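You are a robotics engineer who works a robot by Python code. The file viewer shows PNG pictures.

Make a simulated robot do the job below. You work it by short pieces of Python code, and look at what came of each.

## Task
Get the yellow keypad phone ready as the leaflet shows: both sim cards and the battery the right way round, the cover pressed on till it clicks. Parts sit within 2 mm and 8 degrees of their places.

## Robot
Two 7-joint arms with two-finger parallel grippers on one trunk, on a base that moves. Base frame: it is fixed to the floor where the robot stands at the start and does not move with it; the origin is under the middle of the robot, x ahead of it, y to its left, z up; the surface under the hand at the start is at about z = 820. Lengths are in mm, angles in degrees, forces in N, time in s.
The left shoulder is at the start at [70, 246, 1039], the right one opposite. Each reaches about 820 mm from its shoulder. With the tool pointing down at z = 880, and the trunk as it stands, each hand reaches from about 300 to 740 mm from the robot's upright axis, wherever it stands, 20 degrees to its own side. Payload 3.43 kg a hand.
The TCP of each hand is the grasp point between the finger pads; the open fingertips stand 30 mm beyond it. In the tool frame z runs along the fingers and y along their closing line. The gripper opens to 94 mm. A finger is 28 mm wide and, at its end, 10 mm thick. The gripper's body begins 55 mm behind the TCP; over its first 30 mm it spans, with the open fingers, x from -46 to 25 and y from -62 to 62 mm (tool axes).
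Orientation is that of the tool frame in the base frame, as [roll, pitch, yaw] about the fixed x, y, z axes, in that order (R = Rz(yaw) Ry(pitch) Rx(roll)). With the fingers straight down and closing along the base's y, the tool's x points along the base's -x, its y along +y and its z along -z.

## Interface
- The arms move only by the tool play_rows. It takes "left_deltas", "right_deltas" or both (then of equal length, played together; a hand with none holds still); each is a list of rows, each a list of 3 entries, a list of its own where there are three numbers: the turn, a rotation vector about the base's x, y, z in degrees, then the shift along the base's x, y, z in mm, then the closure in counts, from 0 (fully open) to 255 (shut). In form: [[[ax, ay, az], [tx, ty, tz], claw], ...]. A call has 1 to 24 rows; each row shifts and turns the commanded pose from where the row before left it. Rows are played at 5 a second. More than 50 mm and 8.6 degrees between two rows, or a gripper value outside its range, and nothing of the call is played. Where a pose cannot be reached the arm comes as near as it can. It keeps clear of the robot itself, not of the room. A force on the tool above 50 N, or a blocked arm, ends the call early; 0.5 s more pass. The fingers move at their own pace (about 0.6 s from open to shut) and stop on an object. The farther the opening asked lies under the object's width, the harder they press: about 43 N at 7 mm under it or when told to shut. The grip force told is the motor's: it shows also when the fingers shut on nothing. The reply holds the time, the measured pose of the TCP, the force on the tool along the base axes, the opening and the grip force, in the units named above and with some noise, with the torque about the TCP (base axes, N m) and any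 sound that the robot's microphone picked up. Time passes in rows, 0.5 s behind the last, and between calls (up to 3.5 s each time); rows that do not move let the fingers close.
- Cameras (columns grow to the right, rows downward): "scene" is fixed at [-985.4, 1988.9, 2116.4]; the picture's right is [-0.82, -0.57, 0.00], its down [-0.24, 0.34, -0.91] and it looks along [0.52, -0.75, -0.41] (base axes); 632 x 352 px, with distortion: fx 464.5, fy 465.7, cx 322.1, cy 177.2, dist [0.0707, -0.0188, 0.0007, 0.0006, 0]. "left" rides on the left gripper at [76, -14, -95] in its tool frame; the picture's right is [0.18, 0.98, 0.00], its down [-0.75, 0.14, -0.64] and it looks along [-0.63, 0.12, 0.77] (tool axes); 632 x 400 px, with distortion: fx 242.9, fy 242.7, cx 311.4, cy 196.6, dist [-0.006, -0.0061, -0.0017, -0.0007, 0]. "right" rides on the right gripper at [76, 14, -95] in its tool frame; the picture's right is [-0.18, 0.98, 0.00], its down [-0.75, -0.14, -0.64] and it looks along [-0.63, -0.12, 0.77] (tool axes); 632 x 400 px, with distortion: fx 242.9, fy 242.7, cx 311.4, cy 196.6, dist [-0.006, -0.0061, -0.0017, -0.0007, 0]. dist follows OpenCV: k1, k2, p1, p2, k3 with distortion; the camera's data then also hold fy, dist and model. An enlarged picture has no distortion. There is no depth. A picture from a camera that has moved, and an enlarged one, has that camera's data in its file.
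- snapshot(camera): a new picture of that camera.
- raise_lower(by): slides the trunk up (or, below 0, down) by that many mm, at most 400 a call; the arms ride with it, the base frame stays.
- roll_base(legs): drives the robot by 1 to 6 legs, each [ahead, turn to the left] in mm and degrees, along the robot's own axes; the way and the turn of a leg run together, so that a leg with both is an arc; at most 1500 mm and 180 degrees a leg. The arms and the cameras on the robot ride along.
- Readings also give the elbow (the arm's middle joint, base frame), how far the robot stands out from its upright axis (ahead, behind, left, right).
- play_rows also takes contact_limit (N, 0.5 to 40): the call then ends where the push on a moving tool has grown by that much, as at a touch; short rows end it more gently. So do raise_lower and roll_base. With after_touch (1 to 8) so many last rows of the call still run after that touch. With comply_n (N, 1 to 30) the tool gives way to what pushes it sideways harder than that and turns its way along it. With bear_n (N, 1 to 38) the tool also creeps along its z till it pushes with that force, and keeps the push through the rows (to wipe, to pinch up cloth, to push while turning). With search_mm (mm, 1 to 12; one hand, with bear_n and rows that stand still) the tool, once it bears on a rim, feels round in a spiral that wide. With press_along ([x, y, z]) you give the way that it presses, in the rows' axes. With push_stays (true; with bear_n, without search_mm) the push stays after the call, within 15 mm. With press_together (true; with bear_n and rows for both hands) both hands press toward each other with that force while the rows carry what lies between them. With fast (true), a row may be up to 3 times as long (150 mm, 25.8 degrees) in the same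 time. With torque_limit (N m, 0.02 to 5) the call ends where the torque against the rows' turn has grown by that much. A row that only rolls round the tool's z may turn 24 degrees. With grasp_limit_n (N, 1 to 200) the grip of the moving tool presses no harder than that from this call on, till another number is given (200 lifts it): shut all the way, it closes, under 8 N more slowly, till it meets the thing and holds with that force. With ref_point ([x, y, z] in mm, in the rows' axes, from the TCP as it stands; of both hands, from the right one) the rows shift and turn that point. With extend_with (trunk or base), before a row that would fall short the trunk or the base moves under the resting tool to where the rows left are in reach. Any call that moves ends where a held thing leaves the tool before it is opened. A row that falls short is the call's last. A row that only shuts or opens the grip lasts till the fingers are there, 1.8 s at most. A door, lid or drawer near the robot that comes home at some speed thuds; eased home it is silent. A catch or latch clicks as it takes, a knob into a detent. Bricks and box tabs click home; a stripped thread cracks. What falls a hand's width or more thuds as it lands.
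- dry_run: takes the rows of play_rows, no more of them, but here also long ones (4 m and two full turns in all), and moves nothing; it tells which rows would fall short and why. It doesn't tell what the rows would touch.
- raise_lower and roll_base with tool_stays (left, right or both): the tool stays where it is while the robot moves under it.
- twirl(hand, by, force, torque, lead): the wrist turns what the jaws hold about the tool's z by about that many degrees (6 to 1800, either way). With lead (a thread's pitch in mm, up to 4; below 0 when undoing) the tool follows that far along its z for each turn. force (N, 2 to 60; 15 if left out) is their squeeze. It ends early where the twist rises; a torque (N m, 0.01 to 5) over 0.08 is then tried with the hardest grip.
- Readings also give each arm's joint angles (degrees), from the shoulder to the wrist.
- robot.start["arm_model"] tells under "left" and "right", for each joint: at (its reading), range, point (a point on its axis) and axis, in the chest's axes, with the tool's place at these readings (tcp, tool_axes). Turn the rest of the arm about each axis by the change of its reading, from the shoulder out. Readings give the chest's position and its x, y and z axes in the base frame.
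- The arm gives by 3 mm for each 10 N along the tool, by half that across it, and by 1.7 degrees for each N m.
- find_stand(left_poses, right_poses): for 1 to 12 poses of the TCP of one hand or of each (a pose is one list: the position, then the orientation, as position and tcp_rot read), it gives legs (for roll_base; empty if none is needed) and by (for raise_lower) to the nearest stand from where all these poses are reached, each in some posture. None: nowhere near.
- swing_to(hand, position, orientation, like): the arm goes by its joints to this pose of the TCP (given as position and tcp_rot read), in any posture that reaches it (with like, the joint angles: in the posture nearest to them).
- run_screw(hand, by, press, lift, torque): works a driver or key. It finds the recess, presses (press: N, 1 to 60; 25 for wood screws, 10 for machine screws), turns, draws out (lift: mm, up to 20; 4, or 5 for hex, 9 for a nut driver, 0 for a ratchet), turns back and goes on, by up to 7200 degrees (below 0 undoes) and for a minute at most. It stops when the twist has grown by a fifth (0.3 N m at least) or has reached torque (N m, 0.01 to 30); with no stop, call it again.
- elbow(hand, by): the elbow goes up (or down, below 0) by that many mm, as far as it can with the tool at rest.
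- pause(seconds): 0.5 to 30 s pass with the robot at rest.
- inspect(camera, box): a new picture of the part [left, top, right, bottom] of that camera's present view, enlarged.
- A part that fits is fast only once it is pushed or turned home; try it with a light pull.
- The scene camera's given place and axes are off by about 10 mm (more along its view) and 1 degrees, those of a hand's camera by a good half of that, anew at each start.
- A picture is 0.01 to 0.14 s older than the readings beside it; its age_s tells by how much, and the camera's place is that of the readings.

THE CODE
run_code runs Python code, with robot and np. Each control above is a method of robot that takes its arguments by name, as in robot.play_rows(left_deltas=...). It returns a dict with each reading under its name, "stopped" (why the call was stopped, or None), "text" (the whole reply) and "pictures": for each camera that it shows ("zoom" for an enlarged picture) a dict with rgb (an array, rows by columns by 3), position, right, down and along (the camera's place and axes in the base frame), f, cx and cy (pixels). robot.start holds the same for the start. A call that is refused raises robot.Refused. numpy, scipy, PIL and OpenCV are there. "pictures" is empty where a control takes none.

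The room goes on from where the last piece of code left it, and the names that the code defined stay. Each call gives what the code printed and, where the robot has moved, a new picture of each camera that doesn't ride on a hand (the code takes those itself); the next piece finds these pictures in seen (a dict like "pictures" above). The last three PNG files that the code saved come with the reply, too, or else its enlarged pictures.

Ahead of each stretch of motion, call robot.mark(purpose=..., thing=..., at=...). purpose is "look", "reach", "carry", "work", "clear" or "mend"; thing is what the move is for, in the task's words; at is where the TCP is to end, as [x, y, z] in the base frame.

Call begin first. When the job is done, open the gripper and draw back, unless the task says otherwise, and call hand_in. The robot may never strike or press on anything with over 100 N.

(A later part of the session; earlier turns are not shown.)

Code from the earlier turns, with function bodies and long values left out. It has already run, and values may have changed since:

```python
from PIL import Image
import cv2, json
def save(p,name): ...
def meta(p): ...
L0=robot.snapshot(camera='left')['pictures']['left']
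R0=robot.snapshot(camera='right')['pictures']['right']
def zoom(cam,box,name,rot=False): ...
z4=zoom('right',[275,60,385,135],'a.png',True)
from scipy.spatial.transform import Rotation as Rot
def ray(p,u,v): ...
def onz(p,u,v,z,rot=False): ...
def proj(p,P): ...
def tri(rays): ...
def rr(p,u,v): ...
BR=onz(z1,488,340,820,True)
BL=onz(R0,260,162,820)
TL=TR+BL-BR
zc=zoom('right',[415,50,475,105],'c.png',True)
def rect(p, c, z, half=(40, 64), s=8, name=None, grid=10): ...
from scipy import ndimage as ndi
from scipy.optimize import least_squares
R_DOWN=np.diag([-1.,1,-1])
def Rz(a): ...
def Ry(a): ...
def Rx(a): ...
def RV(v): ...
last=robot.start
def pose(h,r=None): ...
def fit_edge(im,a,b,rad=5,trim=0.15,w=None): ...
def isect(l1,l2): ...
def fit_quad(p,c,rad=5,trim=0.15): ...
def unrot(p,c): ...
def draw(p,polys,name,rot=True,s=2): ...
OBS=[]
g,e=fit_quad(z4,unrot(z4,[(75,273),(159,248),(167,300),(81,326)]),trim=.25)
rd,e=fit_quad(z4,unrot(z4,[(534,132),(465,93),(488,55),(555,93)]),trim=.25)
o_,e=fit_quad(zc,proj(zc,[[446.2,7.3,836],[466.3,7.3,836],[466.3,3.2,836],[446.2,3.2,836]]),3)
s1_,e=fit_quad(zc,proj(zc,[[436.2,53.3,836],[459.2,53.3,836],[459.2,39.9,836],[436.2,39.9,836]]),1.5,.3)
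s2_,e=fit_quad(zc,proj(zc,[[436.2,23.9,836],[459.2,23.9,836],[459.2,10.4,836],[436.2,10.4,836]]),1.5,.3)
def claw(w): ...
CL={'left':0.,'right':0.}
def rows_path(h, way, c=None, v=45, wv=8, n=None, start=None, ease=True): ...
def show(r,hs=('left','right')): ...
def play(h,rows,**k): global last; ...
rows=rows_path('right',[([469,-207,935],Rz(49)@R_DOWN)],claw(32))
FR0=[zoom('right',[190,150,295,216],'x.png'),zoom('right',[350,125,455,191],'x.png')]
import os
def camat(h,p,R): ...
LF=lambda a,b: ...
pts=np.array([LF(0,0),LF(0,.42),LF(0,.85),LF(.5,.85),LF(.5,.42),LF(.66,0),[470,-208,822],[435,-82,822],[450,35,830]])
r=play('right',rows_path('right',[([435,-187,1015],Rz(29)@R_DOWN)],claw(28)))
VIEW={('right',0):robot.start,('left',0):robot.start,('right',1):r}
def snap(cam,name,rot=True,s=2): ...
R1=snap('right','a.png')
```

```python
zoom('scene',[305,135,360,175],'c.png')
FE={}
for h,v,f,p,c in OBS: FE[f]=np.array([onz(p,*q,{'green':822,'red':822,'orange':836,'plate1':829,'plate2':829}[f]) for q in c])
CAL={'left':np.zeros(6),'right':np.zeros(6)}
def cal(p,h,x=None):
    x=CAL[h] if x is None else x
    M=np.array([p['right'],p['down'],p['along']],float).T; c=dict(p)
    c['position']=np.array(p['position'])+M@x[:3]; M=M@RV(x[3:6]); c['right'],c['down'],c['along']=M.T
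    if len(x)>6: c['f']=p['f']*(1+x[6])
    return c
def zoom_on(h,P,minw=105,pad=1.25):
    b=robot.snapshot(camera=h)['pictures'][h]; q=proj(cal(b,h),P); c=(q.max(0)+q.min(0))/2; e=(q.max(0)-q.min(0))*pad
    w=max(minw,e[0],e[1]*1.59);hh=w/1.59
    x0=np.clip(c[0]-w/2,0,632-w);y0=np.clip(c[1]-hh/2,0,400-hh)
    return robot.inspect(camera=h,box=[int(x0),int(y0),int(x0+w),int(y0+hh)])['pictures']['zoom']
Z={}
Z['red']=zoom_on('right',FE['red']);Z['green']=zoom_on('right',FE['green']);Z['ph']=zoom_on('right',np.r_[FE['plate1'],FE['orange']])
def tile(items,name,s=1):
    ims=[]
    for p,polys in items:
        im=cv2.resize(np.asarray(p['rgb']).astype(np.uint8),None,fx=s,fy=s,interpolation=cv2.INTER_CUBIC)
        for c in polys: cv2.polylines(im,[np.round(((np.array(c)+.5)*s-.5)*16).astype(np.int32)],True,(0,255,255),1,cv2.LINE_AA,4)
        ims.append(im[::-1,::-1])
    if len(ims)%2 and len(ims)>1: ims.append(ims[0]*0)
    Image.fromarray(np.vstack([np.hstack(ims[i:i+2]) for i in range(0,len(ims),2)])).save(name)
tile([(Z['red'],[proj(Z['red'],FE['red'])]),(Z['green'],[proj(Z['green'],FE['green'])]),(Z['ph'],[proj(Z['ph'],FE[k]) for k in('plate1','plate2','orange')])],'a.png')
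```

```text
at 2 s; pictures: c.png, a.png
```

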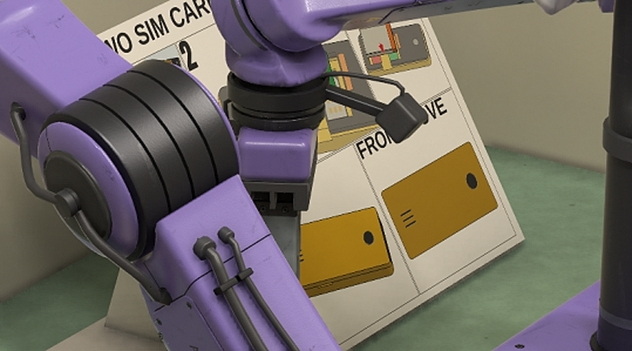

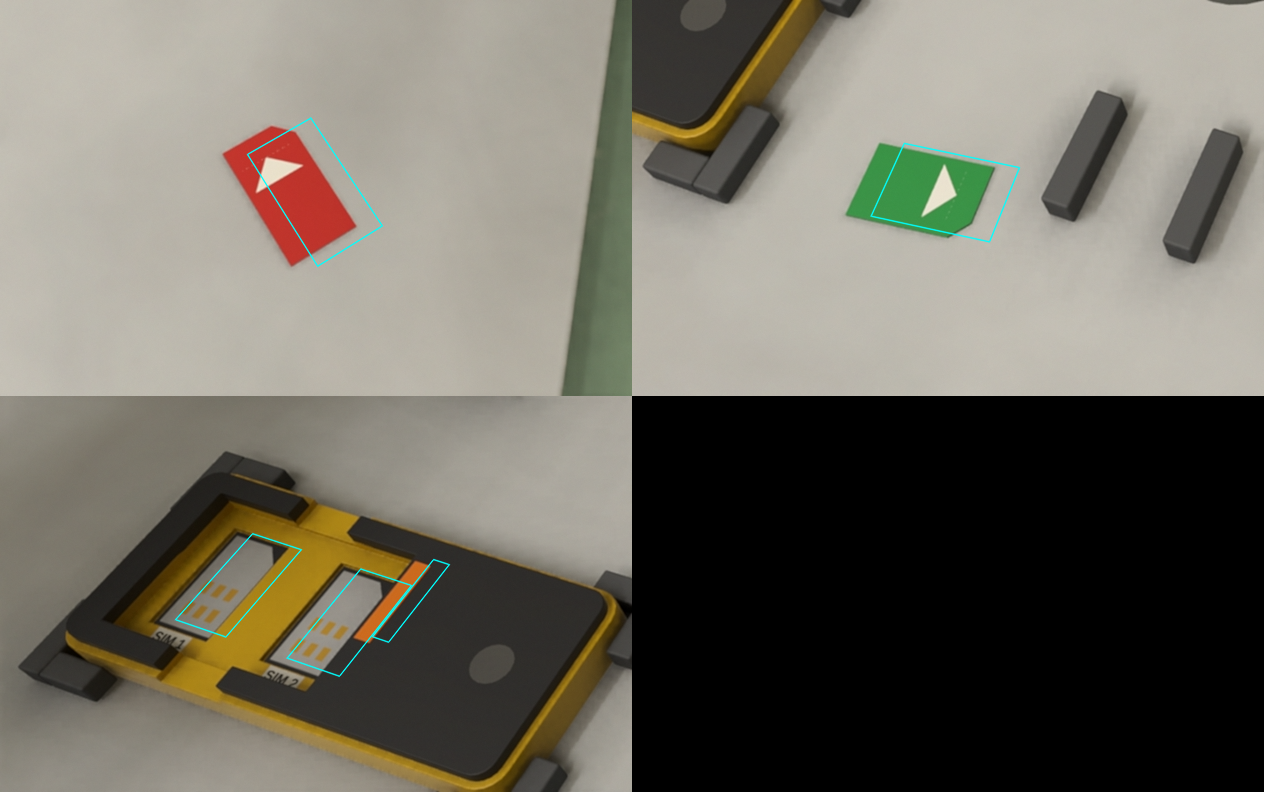

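```python
def cmask(p,k):
    im=np.asarray(p['rgb']).astype(float);r,g,b=im[...,0],im[...,1],im[...,2]
    m={'red':(r>2.2*g)&(r>70)&(b>0.55*g),'green':(g>1.5*r)&(g>1.4*b)&(g>45),'orange':(r>1.6*g)&(r>150)&(g>1.6*b)}[k]
    l,n=ndi.label(m);return l==(1+np.argmax(np.bincount(l.ravel())[1:]))
def shift_to(p,k,q):
    cy,cx=ndi.center_of_mass(cmask(p,k));return np.array([cx,cy])-q.mean(0)
items=[]
for k in('red','green'):
    q=proj(Z[k],FE[k]);c,e=fit_quad(Z[k],q+shift_to(Z[k],k,q),5,.25);OBS.append(('right',1,k,Z[k],c));items.append((Z[k],[c]))
q=proj(Z['ph'],FE['orange']);sh=shift_to(Z['ph'],'orange',q);c,e=fit_quad(Z['ph'],q+sh,2);OBS.append(('right',1,'orange',Z['ph'],c));items.append((Z['ph'],[c]))
BT1=zoom_on('right',[[540,45,830]]);CV1=zoom_on('right',[[460,212,830]],130)
items.append((BT1,[]))
tile(items,'a.png')
FR1=zoom('right',[268,135,373,201],'x.png');os.remove('x.png')
def tips(h,r,wd=14):
    p,R=pose(h,r);w=r[h+'_width']/2
    return [np.array([p+R@[wd,s*w,30],p+R@[-wd,s*w,30],p+R@[-wd,s*(w+10),30],p+R@[wd,s*(w+10),30]]) for s in(-1,1)]
def BA(h,obs=None,verbose=True):
    obs=[o for o in (obs or OBS) if o[0]==h];fs=sorted({o[2] for o in obs if sum(q[2]==o[2] for q in obs)>1});obs=[o for o in obs if o[2] in fs]
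    vs=sorted({o[1] for o in obs});idx={};n=6+6*len(vs)
    for f in fs: idx[f]=slice(n,n+FE[f].size);n+=FE[f].size
    x0=np.r_[CAL[h],np.zeros(6*len(vs)),np.concatenate([FE[f].ravel() for f in fs])]
    def res(x):
        out=[x[:3]/4,x[3:6]/0.5,(x[6:6+6*len(vs)].reshape(-1,6)/[.12,.12,.12,.03,.03,.03]).ravel()]
        for _,v,f,p,c in obs:
            i=6+6*vs.index(v);e=(proj(cal(p,h,x[:6]+x[i:i+6]),x[idx[f]].reshape(-1,3))-c).ravel()/0.7;out.append(e[~np.isnan(e)])
        return np.concatenate(out)
    s=least_squares(res,x0,loss='soft_l1',f_scale=2);cov=np.linalg.pinv(s.jac.T@s.jac)
    CAL[h]=s.x[:6]
    for f in fs: FE[f]=s.x[idx[f]].reshape(-1,3)
    if verbose:
        print('cal',s.x[:6],'sd',np.sqrt(np.diag(cov))[:6],'rms',np.sqrt(np.mean(s.fun**2)));print(s.x[6:6+6*len(vs)].reshape(-1,6))
        for f in fs:
            P=FE[f];d=P[1]+P[2]-P[0]-P[3] if len(P)==4 else P[-1]-P[0];print(f,P.mean(0),'yaw %.2f'%np.degrees(np.arctan2(d[1],d[0])),np.linalg.norm(P-np.roll(P,-1,0),axis=1),P[:,2])
    return s
BA('right')
tile([(p,[proj(cal(p,'right'),t) for t in tips('right',v)]) for p,v in[(FR0[0],robot.start),(FR0[1],robot.start),(FR1,last)]],'b.png')
```

```text
cal [-2.38 -4.69 -3.78  0.19  0.13  0.06] sd [2.57 3.83 4.02 0.28 0.4  0.49] rms 0.26722352818513395
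[[ 0.01 -0.01  0.    0.    0.01 -0.01]
 [-0.01  0.01 -0.   -0.   -0.01  0.01]]
green [426.36 -82.54 825.02] yaw -82.96 [24.9  15.18 24.82 15.2 ] [825.17 824.55 824.79 825.58]
orange [448.84   5.54 835.51] yaw 0.10 [20.1   4.16 20.06  4.13] [835.67 835.34 835.37 835.67]
red [ 460.97 -206.95  826.77] yaw 48.25 [24.77 14.89 24.61 14.91] [826.74 826.77 826.91 826.66]
at 2 s; pictures: a.png, b.png
```

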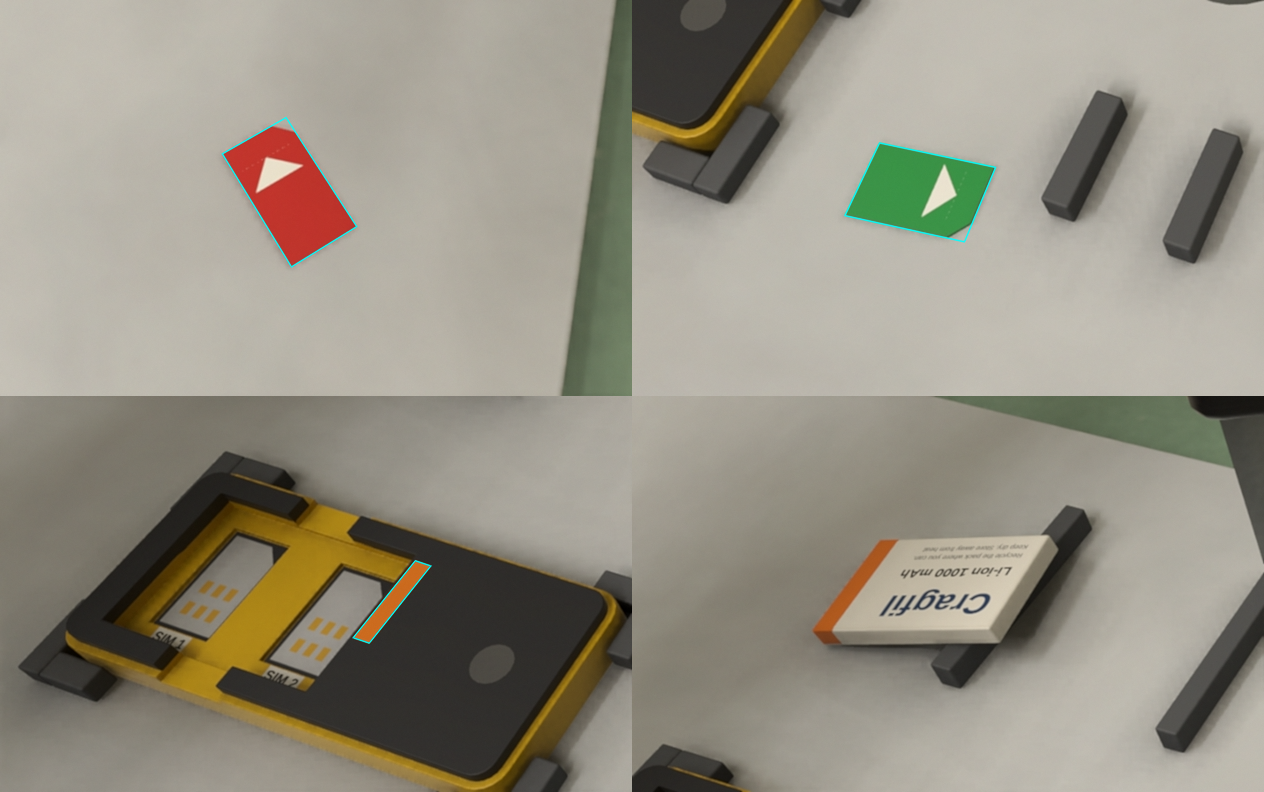

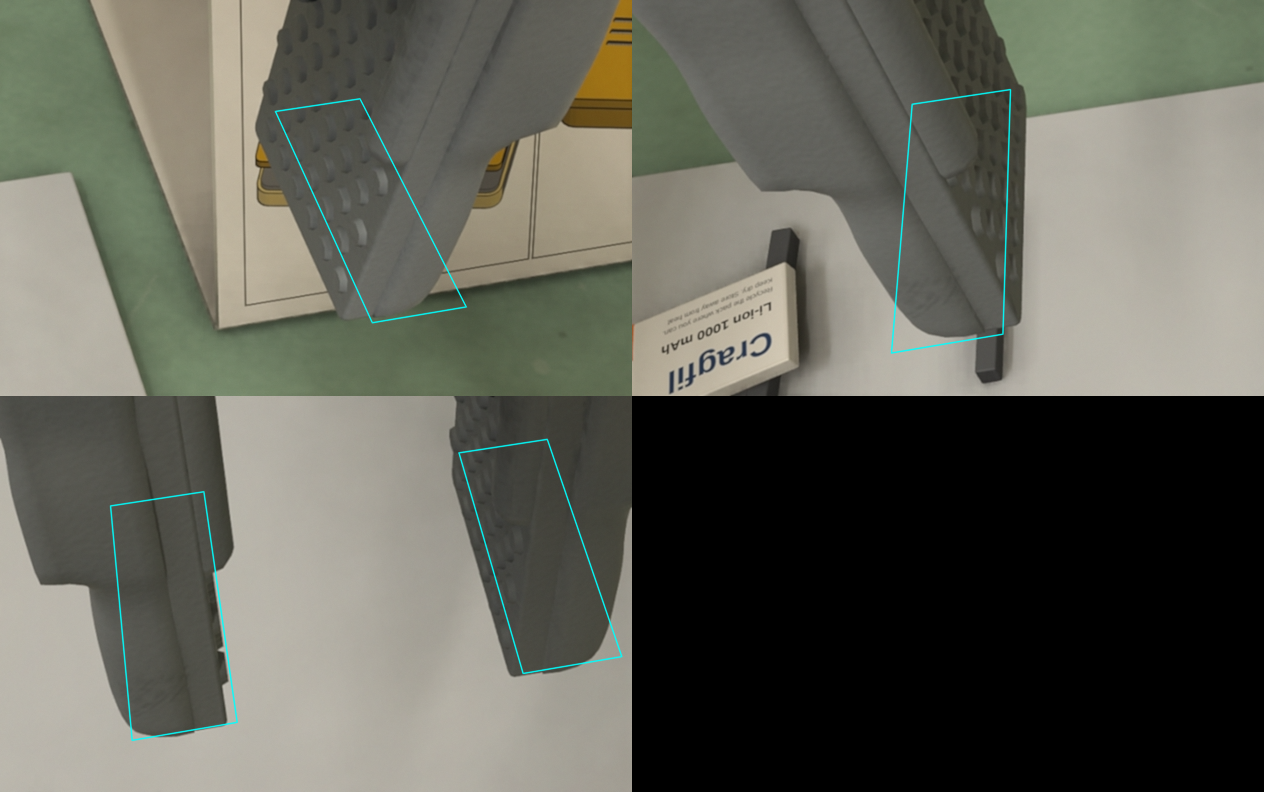

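```python
TIP=[] # hand, reading, picture, sx, sy, pixel, sigma
def addtip(h,r,p,sx,sy,uv,sg=2,rot=True): TIP.append((h,r,p,sx,sy,unrot(p,uv) if rot else np.array(uv,float),sg))
addtip('right',robot.start,FR0[0],1,-1,(338,321));addtip('right',robot.start,FR0[0],-1,-1,(256,131),4)
addtip('right',robot.start,FR0[1],1,1,(389,324));addtip('right',robot.start,FR0[1],-1,1,(394,103),8)
addtip('right',last,FR1,1,1,(228,327));addtip('right',last,FR1,1,-1,(510,281));addtip('right',last,FR1,-1,-1,(453,88),5)
LEVEL=[('red','green'),('plate1','plate2'),('orange',)]
EXTRA=[]
def BA(h,obs=None,verbose=True):
    global TP
    obs=[o for o in (obs or OBS) if o[0]==h];fs=sorted({o[2] for o in obs if sum(q[2]==o[2] for q in obs)>1});obs=[o for o in obs if o[2] in fs]
    vs=sorted({o[1] for o in obs});idx={};n=6+6*len(vs)
    for f in fs: idx[f]=slice(n,n+FE[f].size);n+=FE[f].size
    x0=np.r_[CAL[h],np.zeros(6*len(vs)),np.concatenate([FE[f].ravel() for f in fs]),12.5,0,30]
    def res(x):
        out=[x[:3]/4,x[3:6]/0.5,(x[6:6+6*len(vs)].reshape(-1,6)/[.12,.12,.12,.03,.03,.03]).ravel(),(x[-3:]-[12.5,0,30])/[1.5,.5,.2]]
        F={f:x[idx[f]].reshape(-1,3) for f in fs}
        for _,v,f,p,c in obs:
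            i=6+6*vs.index(v);e=(proj(cal(p,h,x[:6]+x[i:i+6]),F[f])-c).ravel()/0.7;out.append(e[~np.isnan(e)])
        for hh,r,p,sx,sy,uv,sg in TIP:
            if hh==h:
                P,R=pose(h,r);out.append((proj(cal(p,h,x[:6]),P+R@[sx*x[-3],sy*(r[h+'_width']/2+x[-2]),x[-1]])[0]-uv)/sg)
        for g in LEVEL:
            z=[F[f][:,2] for f in g if f in F]
            if z: z=np.concatenate(z);out.append((z-z.mean())/.3)
        for fn in EXTRA: out.append(np.atleast_1d(fn(F)))
        return np.concatenate(out)
    s=least_squares(res,x0,loss='soft_l1',f_scale=2);cov=np.linalg.pinv(s.jac.T@s.jac)
    CAL[h]=s.x[:6];TP=s.x[-3:]
    for i,v in enumerate(vs): VOFF[h,v]=s.x[6+6*i:12+6*i]
    for f in fs: FE[f]=s.x[idx[f]].reshape(-1,3)
    if verbose:
        print('cal',s.x[:6],'sd',np.sqrt(np.diag(cov))[:6],'tip',s.x[-3:],'rms %.2f'%np.sqrt(np.mean(s.fun**2)));print(s.x[6:6+6*len(vs)].reshape(-1,6))
        for f in fs:
            P=FE[f];d=P[1]+P[2]-P[0]-P[3] if len(P)==4 else P[-1]-P[0];print(f,P.mean(0),'yaw %.2f'%np.degrees(np.arctan2(d[1],d[0])),np.linalg.norm(P-np.roll(P,-1,0),axis=1),P[:,2])
    return s
VOFF={}
BA('right');
```

```text
cal [ -2.7   -3.15 -13.19  -0.12  -0.04   0.  ] sd [0.39 0.47 0.98 0.14 0.15 0.2 ] tip [13.22  0.61 30.01] rms 0.63
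[[-0.01  0.01 -0.   -0.   -0.01  0.  ]
 [ 0.01 -0.01  0.    0.    0.   -0.  ]]
green [424.51 -83.2  830.17] yaw -83.37 [25.3  15.29 25.27 15.29] [830.21 830.11 830.12 830.26]
orange [446.95   5.23 841.6 ] yaw -0.23 [20.18  4.16 20.15  4.15] [841.63 841.57 841.57 841.62]
red [ 460.17 -209.05  830.17] yaw 48.07 [25.23 15.22 25.12 15.18] [830.17 830.19 830.19 830.16]
at 2 s; pictures: none, as the robot has not moved
```

```python
r=play('right',rows_path('right',[([459.5,-209,882],Rz(48.1)@R_DOWN)],claw(24)))
VIEW['right',2]=r
R2=snap('right','a.png',s=1)
def observe(h,v,k,rad=4,trim=.25,add=True):
    p=zoom_on(h,FE[k]);q=proj(cal(p,h),FE[k])
    if k in('red','green','orange'): q=q+shift_to(p,k,q)
    c,e=fit_quad(p,q,rad,trim)
    if add: OBS.append((h,v,k,p,c))
    return (p,[c])
items=[observe('right',2,k,rad) for k,rad in(('red',8),('green',5),('orange',2))]
FR2=zoom('right',[268,135,373,201],'x.png');os.remove('x.png')
items.append((FR2,[proj(cal(FR2,'right'),t) for t in tips('right',r,13.2)]))
tile(items,'b.png');BA('right');
```

```text
stopped: None t 3.6 []
right [457.2, -206.4, 882.5] [180.0, 0.2, -131.8] F [0.0, -0.2, -0.1] T [0.01, 0.04, 0.02] w 25.2 g 0.1
Traceback (most recent call last):
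  File "code13", line 11, in <module>
    items=[observe('right',2,k,rad) for k,rad in(('red',8),('green',5),('orange',2))]
           ~~~~~~~^^^^^^^^^^^^^^^^^
  File "code13", line 7, in observe
    if k in('red','green','orange'): q=q+shift_to(p,k,q)
                                         ~~~~~~~~^^^^^^^
  File "code11", line 7, in shift_to
    cy,cx=ndi.center_of_mass(cmask(p,k));return np.array([cx,cy])-q.mean(0)
                             ~~~~~^^^^^
  File "code11", line 5, in cmask
    l,n=ndi.label(m);return l==(1+np.argmax(np.bincount(l.ravel())[1:]))
                                  ~~~~~~~~~^^^^^^^^^^^^^^^^^^^^^^^^^^^^
ValueError: attempt to get argmax of an empty sequence
at 4 s; pictures: scene, a.png
```

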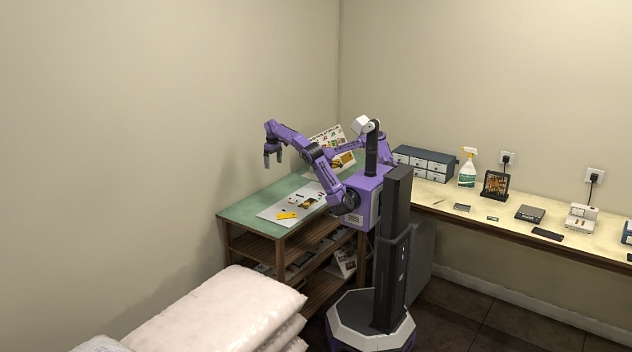

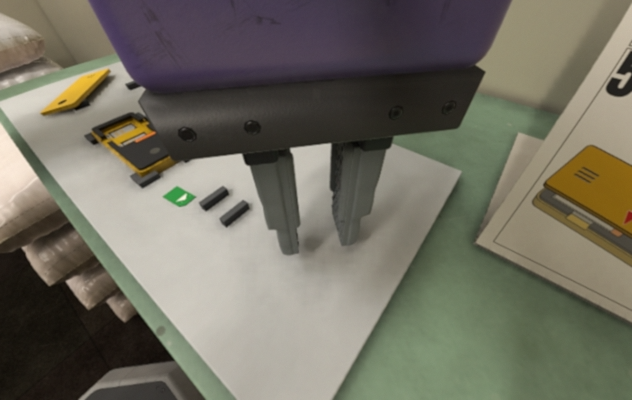

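```python
print(last['text']);print(meta(R2))
R2b=snap('right',None)
tile([(R2b,[proj(cal(R2b,'right'),FE[k]) for k in('red','green','orange')])],'a.png',2)
zoom('scene',[295,160,355,200],'b.png');zoom('scene',[300,120,360,175],'c.png');
```

```text
time_s: 3.6
left_position: [560.7, 176.8, 1136.6]
left_tcp_rot: [-180.0, 0.1, -180.0]
left_wrist_force: [-0.1, 0.3, -1.2]
left_torque: [-0.05, -0.04, -0.03]
left_width: 94.0
left_gripper_force: 0.0
left_joint angles: [150.1, 4.8, 21.5, 59.4, 23.5, -114.7, 53.8]
left_elbow: [237.2, 258.1, 1278.5]
right_position: [457.2, -206.4, 882.5]
right_tcp_rot: [180.0, 0.2, -131.8]
right_wrist_force: [0.0, -0.2, -0.1]
right_torque: [0.01, 0.04, 0.02]
right_width: 25.2
right_gripper_force: 0.1
right_joint angles: [123.8, 51.8, 57.4, 114.1, -45.7, -92.6, 34.0]
right_elbow: [246.1, -457.3, 1136.8]
right joints allow a turn about the tool's z of: [220.0, -220.0]
trunk travel left (down, up): [-619.0, 221.0]
robot x, y, heading: [1.7, 2.2, -0.0]
stands out: [620.0, 272.0, 326.0, 535.0]
chest position: [0.3, 0.3, 1039.2]
chest axes: [[1.0, 0.0, -0.0002], [0.0, 1.0, 0.0], [0.0002, 0.0, 1.0]]
{'position': array([ 397.8, -254.5,  978.6]), 'right': array([-0.61,  0.79, -0.  ]), 'down': array([0.61, 0.47, 0.64]), 'along': array([ 0.51,  0.39, -0.77]), 'f': 242.9, 'cx': 311.4, 'cy': 196.6, 'fy': 242.7, 'dist': array([-0.01, -0.01, -0.  , -0.  ,  0.  ]), 'model': 'radial', 'age_s': 0.116}
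at 4 s; pictures: a.png, b.png, c.png
```

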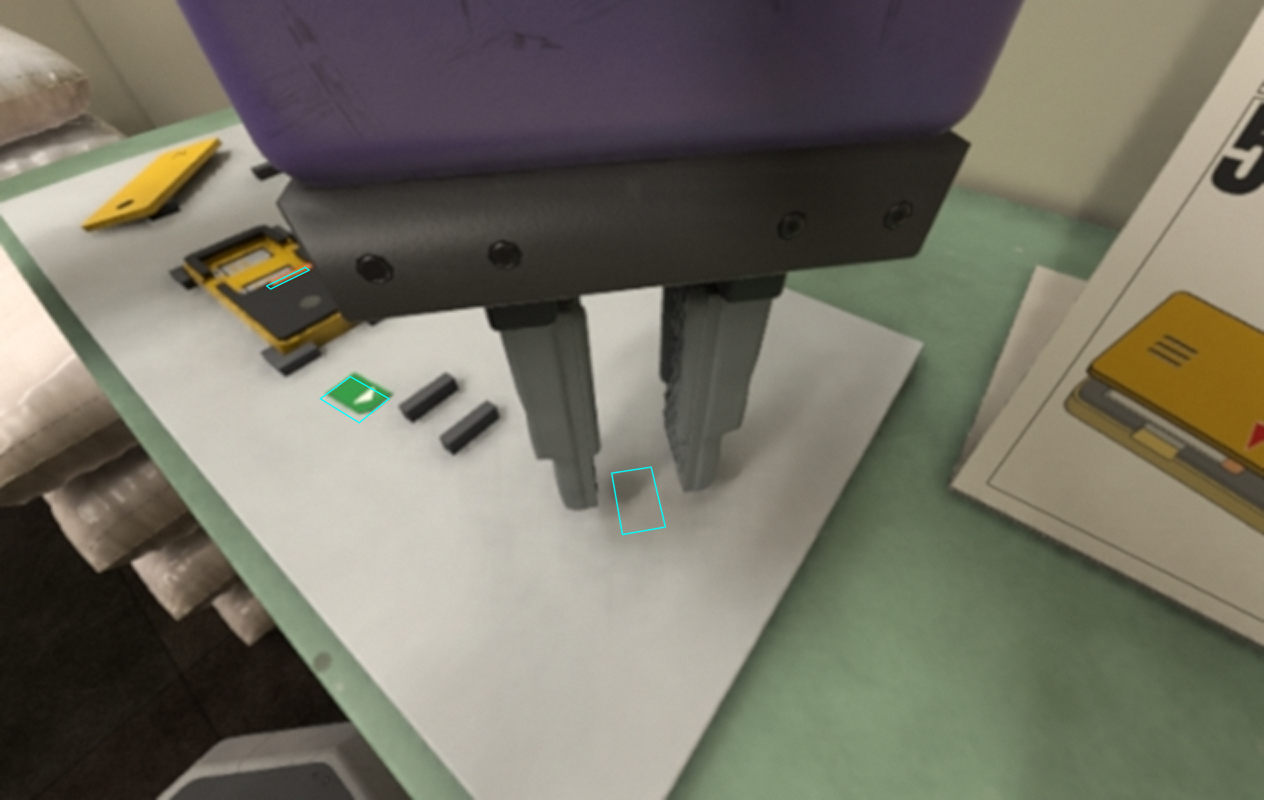

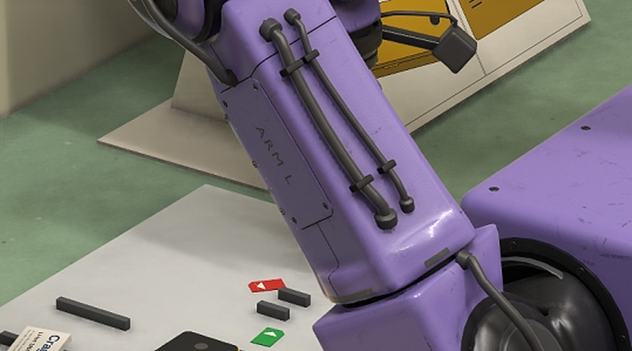

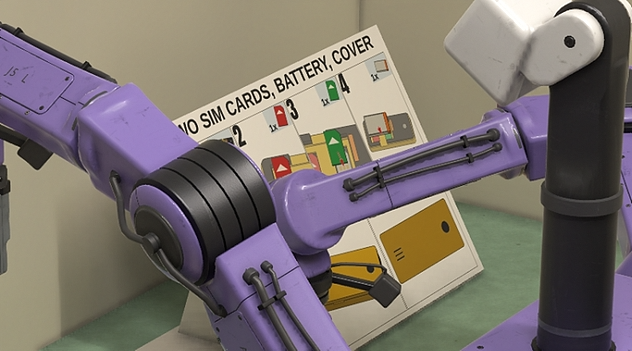

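```python
sp=zoom('scene',[310,186,334,202],'b.png')
for k in('red','green'):
    cy,cx=ndi.center_of_mass(ndi.binary_fill_holes(cmask(sp,k)));print(k,cx,cy,onz(sp,cx,cy,829))
print(meta(sp),meta(R2b))
zz=zoom('right',[320,150,470,250],'a.png',True)
L2=snap('left','c.png',s=1)
```

```text
red 272.9894534995206 150.72387344199424 [ 500.99 -137.31  829.  ]
green 276.3502040816326 244.24408163265306 [454.2  -72.44 829.  ]
{'position': array([-985.4, 1988.9, 2116.4]), 'right': array([-0.82, -0.57,  0.  ]), 'down': array([-0.24,  0.34, -0.91]), 'along': array([ 0.52, -0.75, -0.41]), 'f': 7420.6, 'cx': 317.2, 'cy': -92.0, 'age_s': 0.108} {'position': array([ 397.8, -254.5,  978.7]), 'right': array([-0.61,  0.79, -0.  ]), 'down': array([0.61, 0.47, 0.64]), 'along': array([ 0.51,  0.39, -0.76]), 'f': 242.9, 'cx': 311.4, 'cy': 196.6, 'fy': 242.7, 'dist': array([-0.01, -0.01, -0.  , -0.  ,  0.  ]), 'model': 'radial', 'age_s': 0.115}
at 4 s; pictures: b.png, a.png, c.png
```

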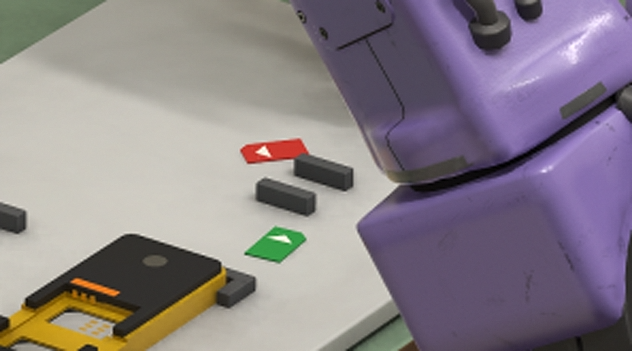

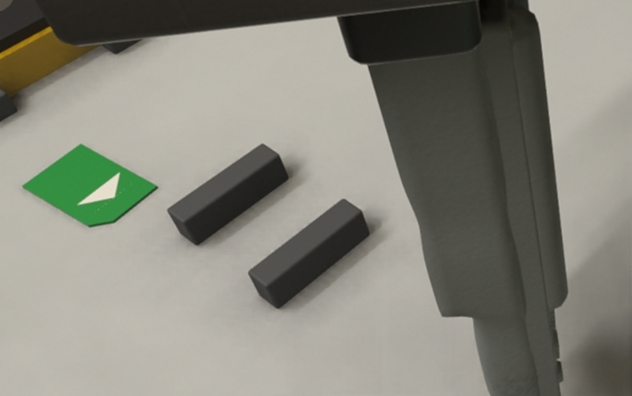

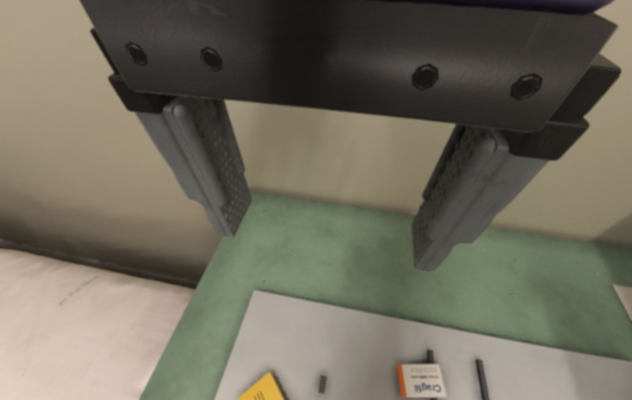

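```python
items=[observe('right',2,'green',5)]
# rail tops: near-left, far-left, far-right, near-right  (far=+x, left=+y)
def addq(h,v,k,p,c,rad=3,trim=.2,z=None,fit=True):
    c=unrot(p,c)
    if fit: c,e=fit_quad(p,c,rad,trim)
    OBS.append((h,v,k,p,c))
    if k not in FE: FE[k]=np.array([onz(cal(p,h),*q,z) for q in c])
    return c
a=addq('right',0,'railA',z4,[(206,246),(201,166),(220,163),(226,243)],2,z=835);b=addq('right',0,'railB',z4,[(295,229),(286,150),(304,147),(314,226)],2,z=835);items.append((z4,[a,b]))
a=addq('right',1,'railA',Z['green'],[(410,200),(466,90),(489,96),(435,206)]);b=addq('right',1,'railB',Z['green'],[(531,239),(582,128),(606,134),(557,246)]);items.append((Z['green'],[a,b]))
a=addq('right',2,'railA',zz,[(167,210),(263,144),(279,155),(184,223)]);b=addq('right',2,'railB',zz,[(248,272),(344,198),(362,211),(266,287)]);items.append((zz,[a,b]))
tile(items,'a.png');LEVEL.append(('railA','railB'));BA('right');
```

```text
cal [ -2.52  -4.79 -13.63  -0.74  -0.04  -0.34] sd [0.39 0.39 0.98 0.09 0.15 0.2 ] tip [13.4  0.6 30. ] rms 0.86
[[ 0.08 -0.04  0.02  0.02  0.02  0.04]
 [-0.26  0.23 -0.   -0.09 -0.05 -0.05]
 [ 0.18 -0.14 -0.02  0.03  0.03 -0.  ]]
green [425.84 -84.69 832.88] yaw -82.62 [25.07 15.26 25.02 15.24] [833.12 832.68 832.58 833.12]
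orange [447.78   3.61 843.65] yaw 0.27 [20.12  4.13 20.09  4.12] [843.64 843.67 843.67 843.63]
railA [ 441.83 -113.83  840.44] yaw 0.37 [23.95  6.04 23.67  6.  ] [840.33 840.29 840.62 840.53]
railB [ 442.04 -139.59  840.38] yaw 0.27 [23.78  5.86 23.76  5.9 ] [840.21 840.33 840.53 840.46]
red [ 462.03 -209.43  832.96] yaw 48.21 [25.12 15.18 25.02 15.13] [832.95 832.96 832.97 832.94]
at 4 s; pictures: a.png
```

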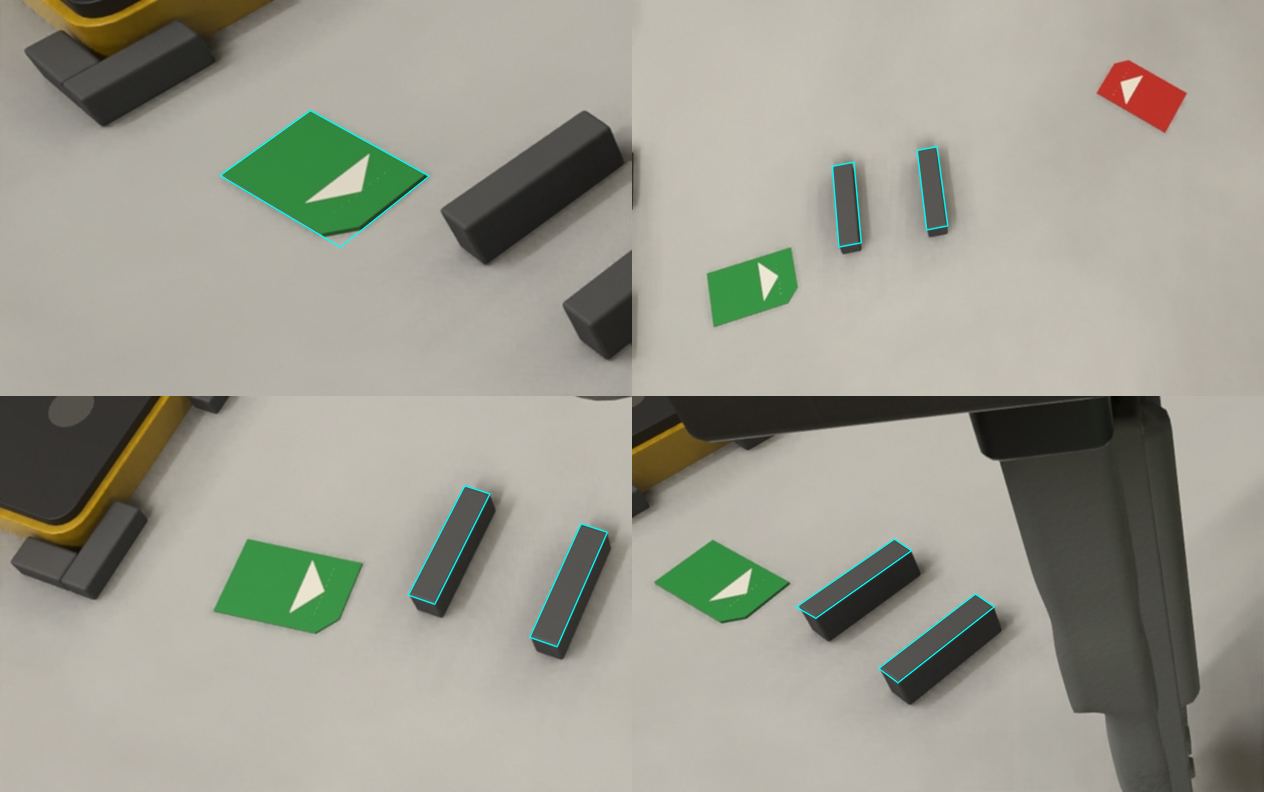

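```python
q=proj(sp,FE['green']);sh=shift_to(sp,'green',q);gq,_=fit_quad(sp,q+sh,3,.25);sh=(gq-q).mean(0)
spc=dict(sp);spc['cx']+=sh[0];spc['cy']+=sh[1]
rq,e=fit_quad(sp,[(310,156),(249,163),(237,146),(301,138)],3,.25)
P=np.array([onz(spc,*u,832.9) for u in rq]);d=P[1]+P[2]-P[0]-P[3];print(P,P.mean(0),np.degrees(np.arctan2(d[1],d[0])),np.linalg.norm(P-np.roll(P,-1,0),axis=1))
draw(sp,[gq,rq]+[proj(spc,FE[k]) for k in('railA','railB','orange')],'a.png',False)
FE['red_old']=FE['red'];OBS[:]=[(h,v,'red_old' if f=='red' else f,p,c) for h,v,f,p,c in OBS];LEVEL[0]=('red','green','red_old');FE['red']=P
```

```text
[[ 456.95 -153.71  832.9 ]
 [ 474.18 -134.85  832.9 ]
 [ 486.39 -145.79  832.9 ]
 [ 469.79 -164.92  832.9 ]] [ 471.83 -149.82  832.9 ] 48.330152718585076 [25.55 16.4  25.33 17.04]
at 4 s; pictures: a.png
```

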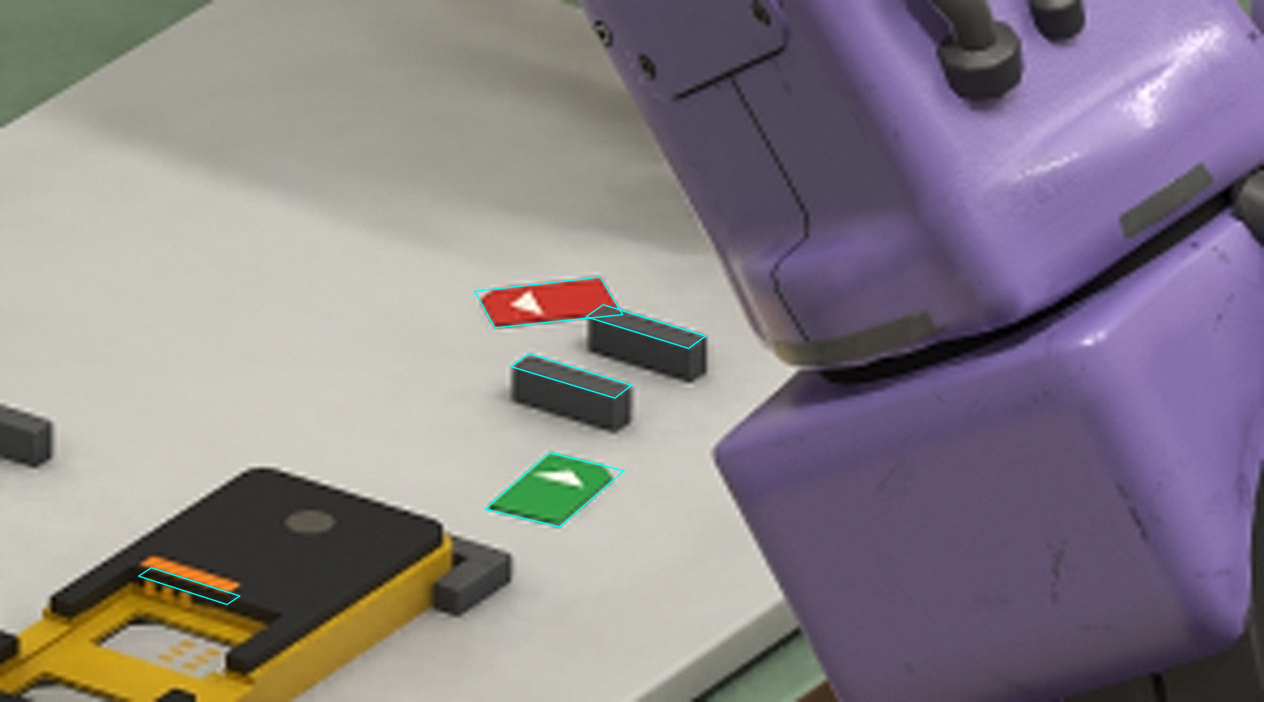

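```python
u=np.array([np.cos(np.radians(48.2)),np.sin(np.radians(48.2)),0]);vv=np.array([-u[1],u[0],0])
tgt=np.array([471.8,-150,877])+11*u-0.7*vv
robot.mark(purpose='reach',thing='red sim card',at=[tgt[0],tgt[1],862])
r=play('right',rows_path('right',[(tgt,Rz(48.2)@R_DOWN)],claw(21),n=6));print(tgt)
VIEW['right',3]=r
R3=snap('right','a.png',s=1)
p=zoom_on('right',FE['red'],130);tile([(p,[proj(cal(p,'right'),t) for t in tips('right',r,13.2)+[FE['red'],FE['railB']]])],'b.png',2)
```

```text
stopped: None t 5.5 []
right [481.0, -144.0, 875.7] [179.8, 0.1, -131.9] F [0.3, 0.3, 0.2] T [0.0, 0.01, 0.0] w 22.2 g 0.0
[ 479.65 -142.27  877.  ]
at 5 s; pictures: scene, a.png, b.png
```

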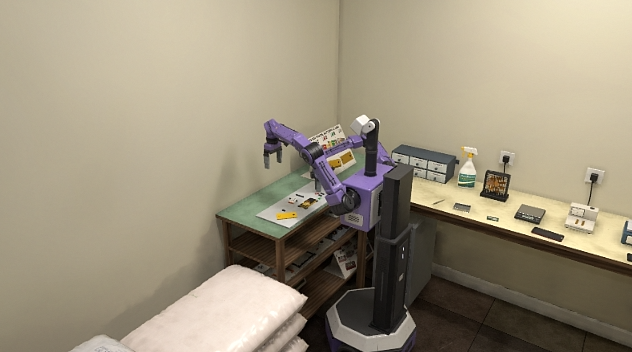

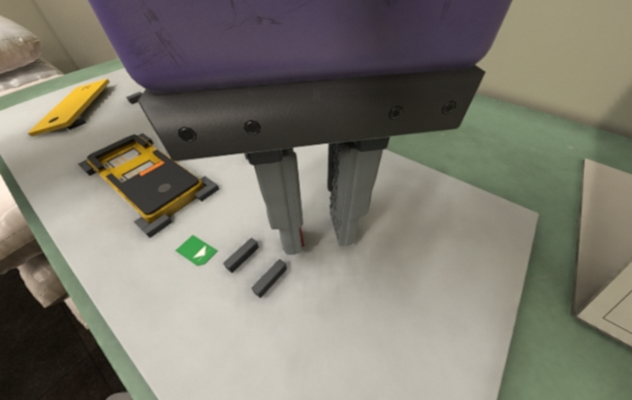

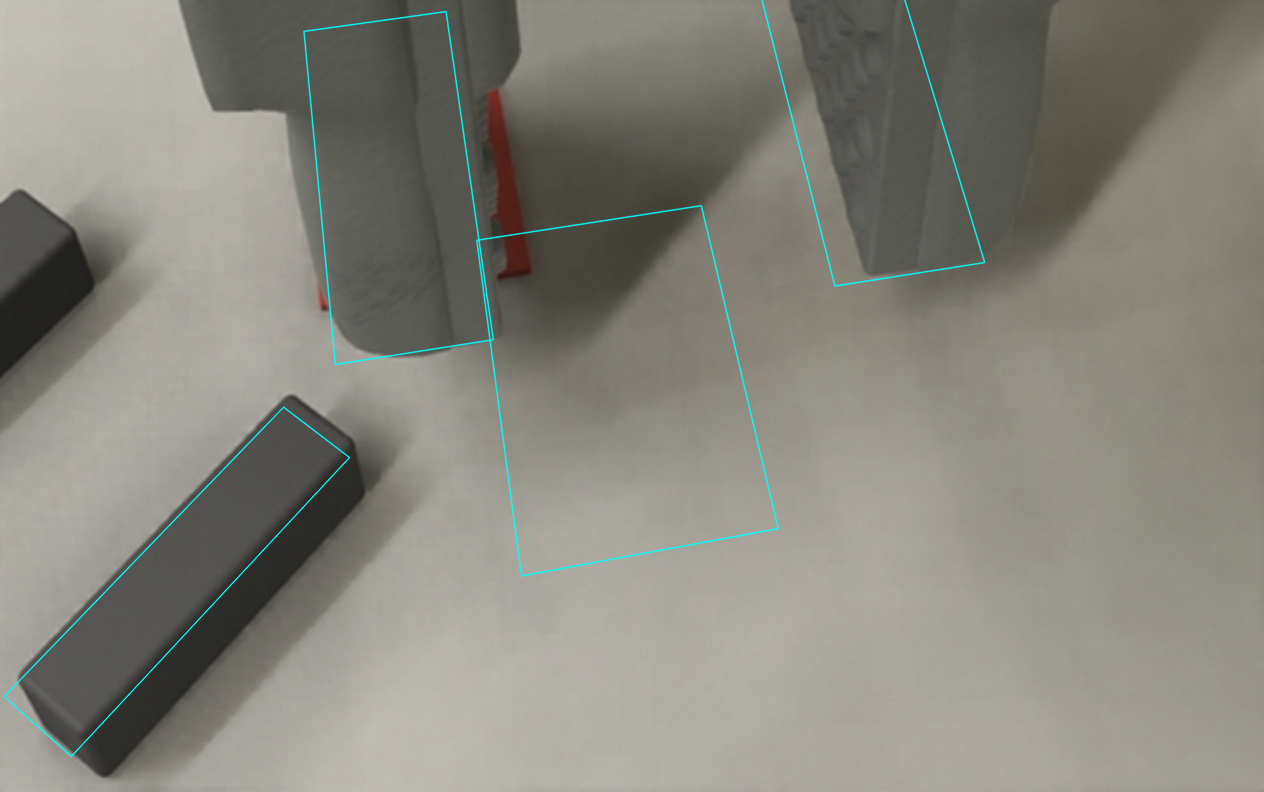

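```python
sp1=zoom('scene',[310,186,334,202],'x.png');os.remove('x.png');p1=p
last=robot.pause(seconds=0.5);show(last,('right',))
sp2=zoom('scene',[310,186,334,202],'a.png')
for s_ in(sp,sp1,sp2): print(ndi.center_of_mass(ndi.binary_fill_holes(cmask(s_,'red'))))
p=zoom_on('right',FE['red']+[4,20,0],130);tile([(p,[proj(cal(p,'right'),t) for t in tips('right',last,13.2)+[FE['railB']]])],'b.png',2)
```

```text
stopped: None t 6.0 []
right [480.9, -144.2, 875.8] [179.9, 0.1, -131.8] F [0.7, 0.7, 1.1] T [0.0, 0.01, 0.0] w 22.2 g 0.1
(np.float64(150.72387344199424), np.float64(272.9894534995206))
(np.float64(170.31884057971016), np.float64(231.00271739130434))
(np.float64(170.3158371040724), np.float64(231.00633484162896))
at 6 s; pictures: scene, a.png, b.png
```

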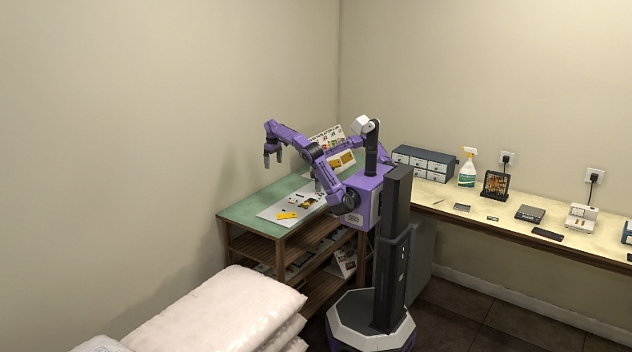

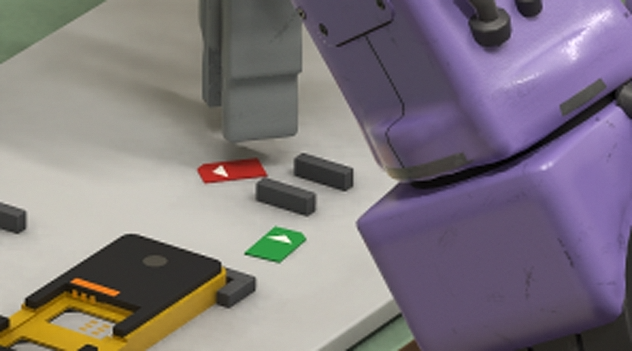

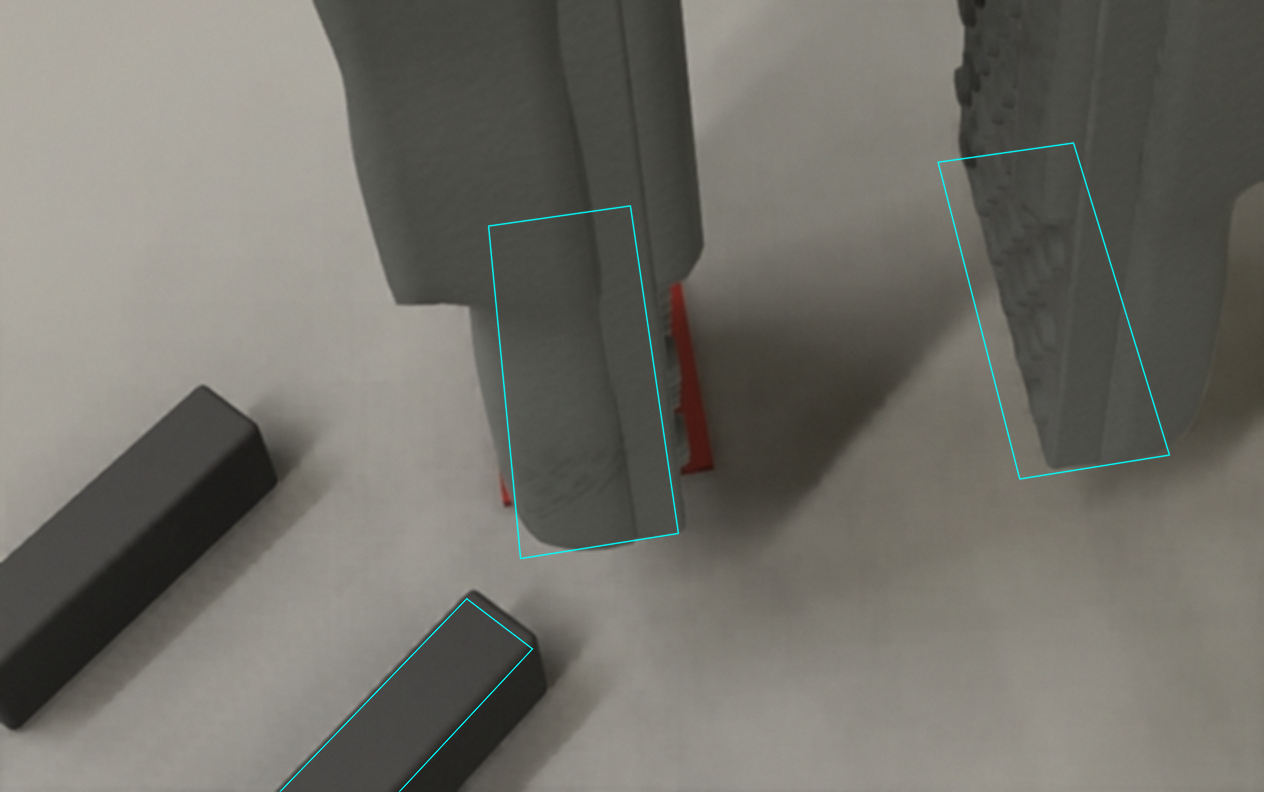

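```python
def c2t(p,r,h='right'):
    P,R=pose(h,r);M=np.array([p['right'],p['down'],p['along']]).T
    return R.T@(p['position']-P),Rot.from_matrix(R.T@M).as_euler('xyz',degrees=True)
for p_,r_ in[(R0,robot.start),(R1,VIEW['right',1]),(FR1,VIEW['right',1]),(R2,VIEW['right',2]),(R2b,VIEW['right',2]),(zz,VIEW['right',2]),(R3,VIEW['right',3]),(p,last)]: print(*c2t(p_,r_))
for i in range(4):
    r_=robot.snapshot(camera='right');print(r_.get('right_position'),r_.get('time_s'),r_['pictures']['right']['position'],np.round(r_['pictures']['right']['along'],4).tolist())
print(r_['text'])
```

```text
[ 74.68  14.3  -94.98] [-39.92  -0.03 100.66]
[ 75.59  14.39 -95.24] [-39.85   0.2  100.71]
[ 75.59  14.39 -95.24] [-39.85   0.2  100.71]
[ 75.11  12.22 -96.36] [-39.9   -0.08 100.64]
[ 75.11  12.22 -96.46] [-39.91  -0.09 100.66]
[ 75.11  12.22 -96.46] [-39.91  -0.09 100.66]
[ 75.18  13.48 -95.28] [-39.98  -0.19 100.55]
[ 75.29  13.45 -95.11] [-40.06  -0.05 100.65]
None None [ 420.7 -191.6  970.8] [0.5106, 0.3936, -0.7645]
None None [ 420.7 -191.6  970.8] [0.5106, 0.3936, -0.7645]
None None [ 420.7 -191.6  970.8] [0.5106, 0.3936, -0.7645]
None None [ 420.7 -191.6  970.8] [0.5106, 0.3936, -0.7645]
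taken
at 6 s; pictures: none, as the robot has not moved
```

```python
MOUNT={'right':(np.array([76,14.2,-95]),Rot.from_euler('xyz',[-39.92,0,100.63],degrees=True).as_matrix()),'left':(np.array([76,-14.2,-95]),Rot.from_euler('xyz',[-39.92,0,79.37],degrees=True).as_matrix())}
print(c2t(L0,robot.start,'left'))
def cpose(h,p=None):
    p=p or robot.snapshot(camera=h)['pictures'][h]
    M=np.array([p['right'],p['down'],p['along']]).T;R=Rot.from_matrix(M@MOUNT[h][1].T).as_matrix();return np.array(p['position'])-R@MOUNT[h][0],R
def fake(h,p,r):
    P,R=cpose(h,p);return {h+'_position':P,h+'_tcp_rot':Rot.from_matrix(R).as_euler('xyz',degrees=True),h+'_width':r[h+'_width']}
TIP[:]=[(h,fake(h,p_,r_),p_,sx,sy,uv,sg) for h,r_,p_,sx,sy,uv,sg in TIP]
def addtip(h,r,p,sx,sy,uv,sg=2,rot=True): TIP.append((h,fake(h,p,r),p,sx,sy,unrot(p,uv) if rot else np.array(uv,float),sg))
addtip('right',last,p,1,1,(343,266));addtip('right',last,p,1,-1,(523.5,235))
pr3=p
items=[observe('right',3,k,rad) for k,rad in(('green',5),('orange',3),('railA',7),('railB',7))]
tile(items,'a.png');BA('right');
print([onz(cal(pr3,'right'),*q,FE['green'][:,2].mean(),True) for q in[(251.5,251),(356.5,232)]]);print(cpose('right'))
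```

```text
(array([ 77.14, -13.  , -93.93]), array([-39.8 ,   0.01,  79.37]))
cal [ -2.39  -4.04 -12.8   -0.67  -0.01   0.09] sd [0.27 0.32 0.79 0.07 0.1  0.12] tip [13.28  0.63 30.  ] rms 1.45
[[ 0.12 -0.05  0.03  0.02  0.03  0.04]
 [-0.41  0.23 -0.05 -0.18 -0.03 -0.05]
 [ 0.13 -0.07  0.07  0.02 -0.01  0.  ]
 [ 0.03 -0.06 -0.06  0.02  0.02  0.  ]]
green [427.42 -82.9  832.51] yaw -83.06 [25.15 15.2  25.13 15.15] [832.83 832.31 832.17 832.75]
orange [449.22   4.49 845.31] yaw -0.11 [19.98  4.   20.02  3.99] [845.5  845.56 845.12 845.06]
railA [ 443.1  -112.36  840.24] yaw 0.25 [23.8   6.1  24.55  6.54] [839.81 839.89 840.23 841.01]
railB [ 443.08 -138.14  840.12] yaw 0.31 [23.7   5.85 24.9   6.49] [839.69 839.9  840.07 840.83]
red_old [ 462.73 -208.1   832.56] yaw 47.87 [25.14 15.17 25.04 15.11] [832.54 832.57 832.57 832.54]
[array([ 463.8 , -128.83,  832.51]), array([ 475.14, -138.61,  832.51])]
(array([ 482.18, -144.13,  876.1 ]), array([[-0.67, -0.75,  0.  ],
       [-0.75,  0.67,  0.  ],
       [-0.  ,  0.  , -1.  ]]))
at 6 s; pictures: a.png
```

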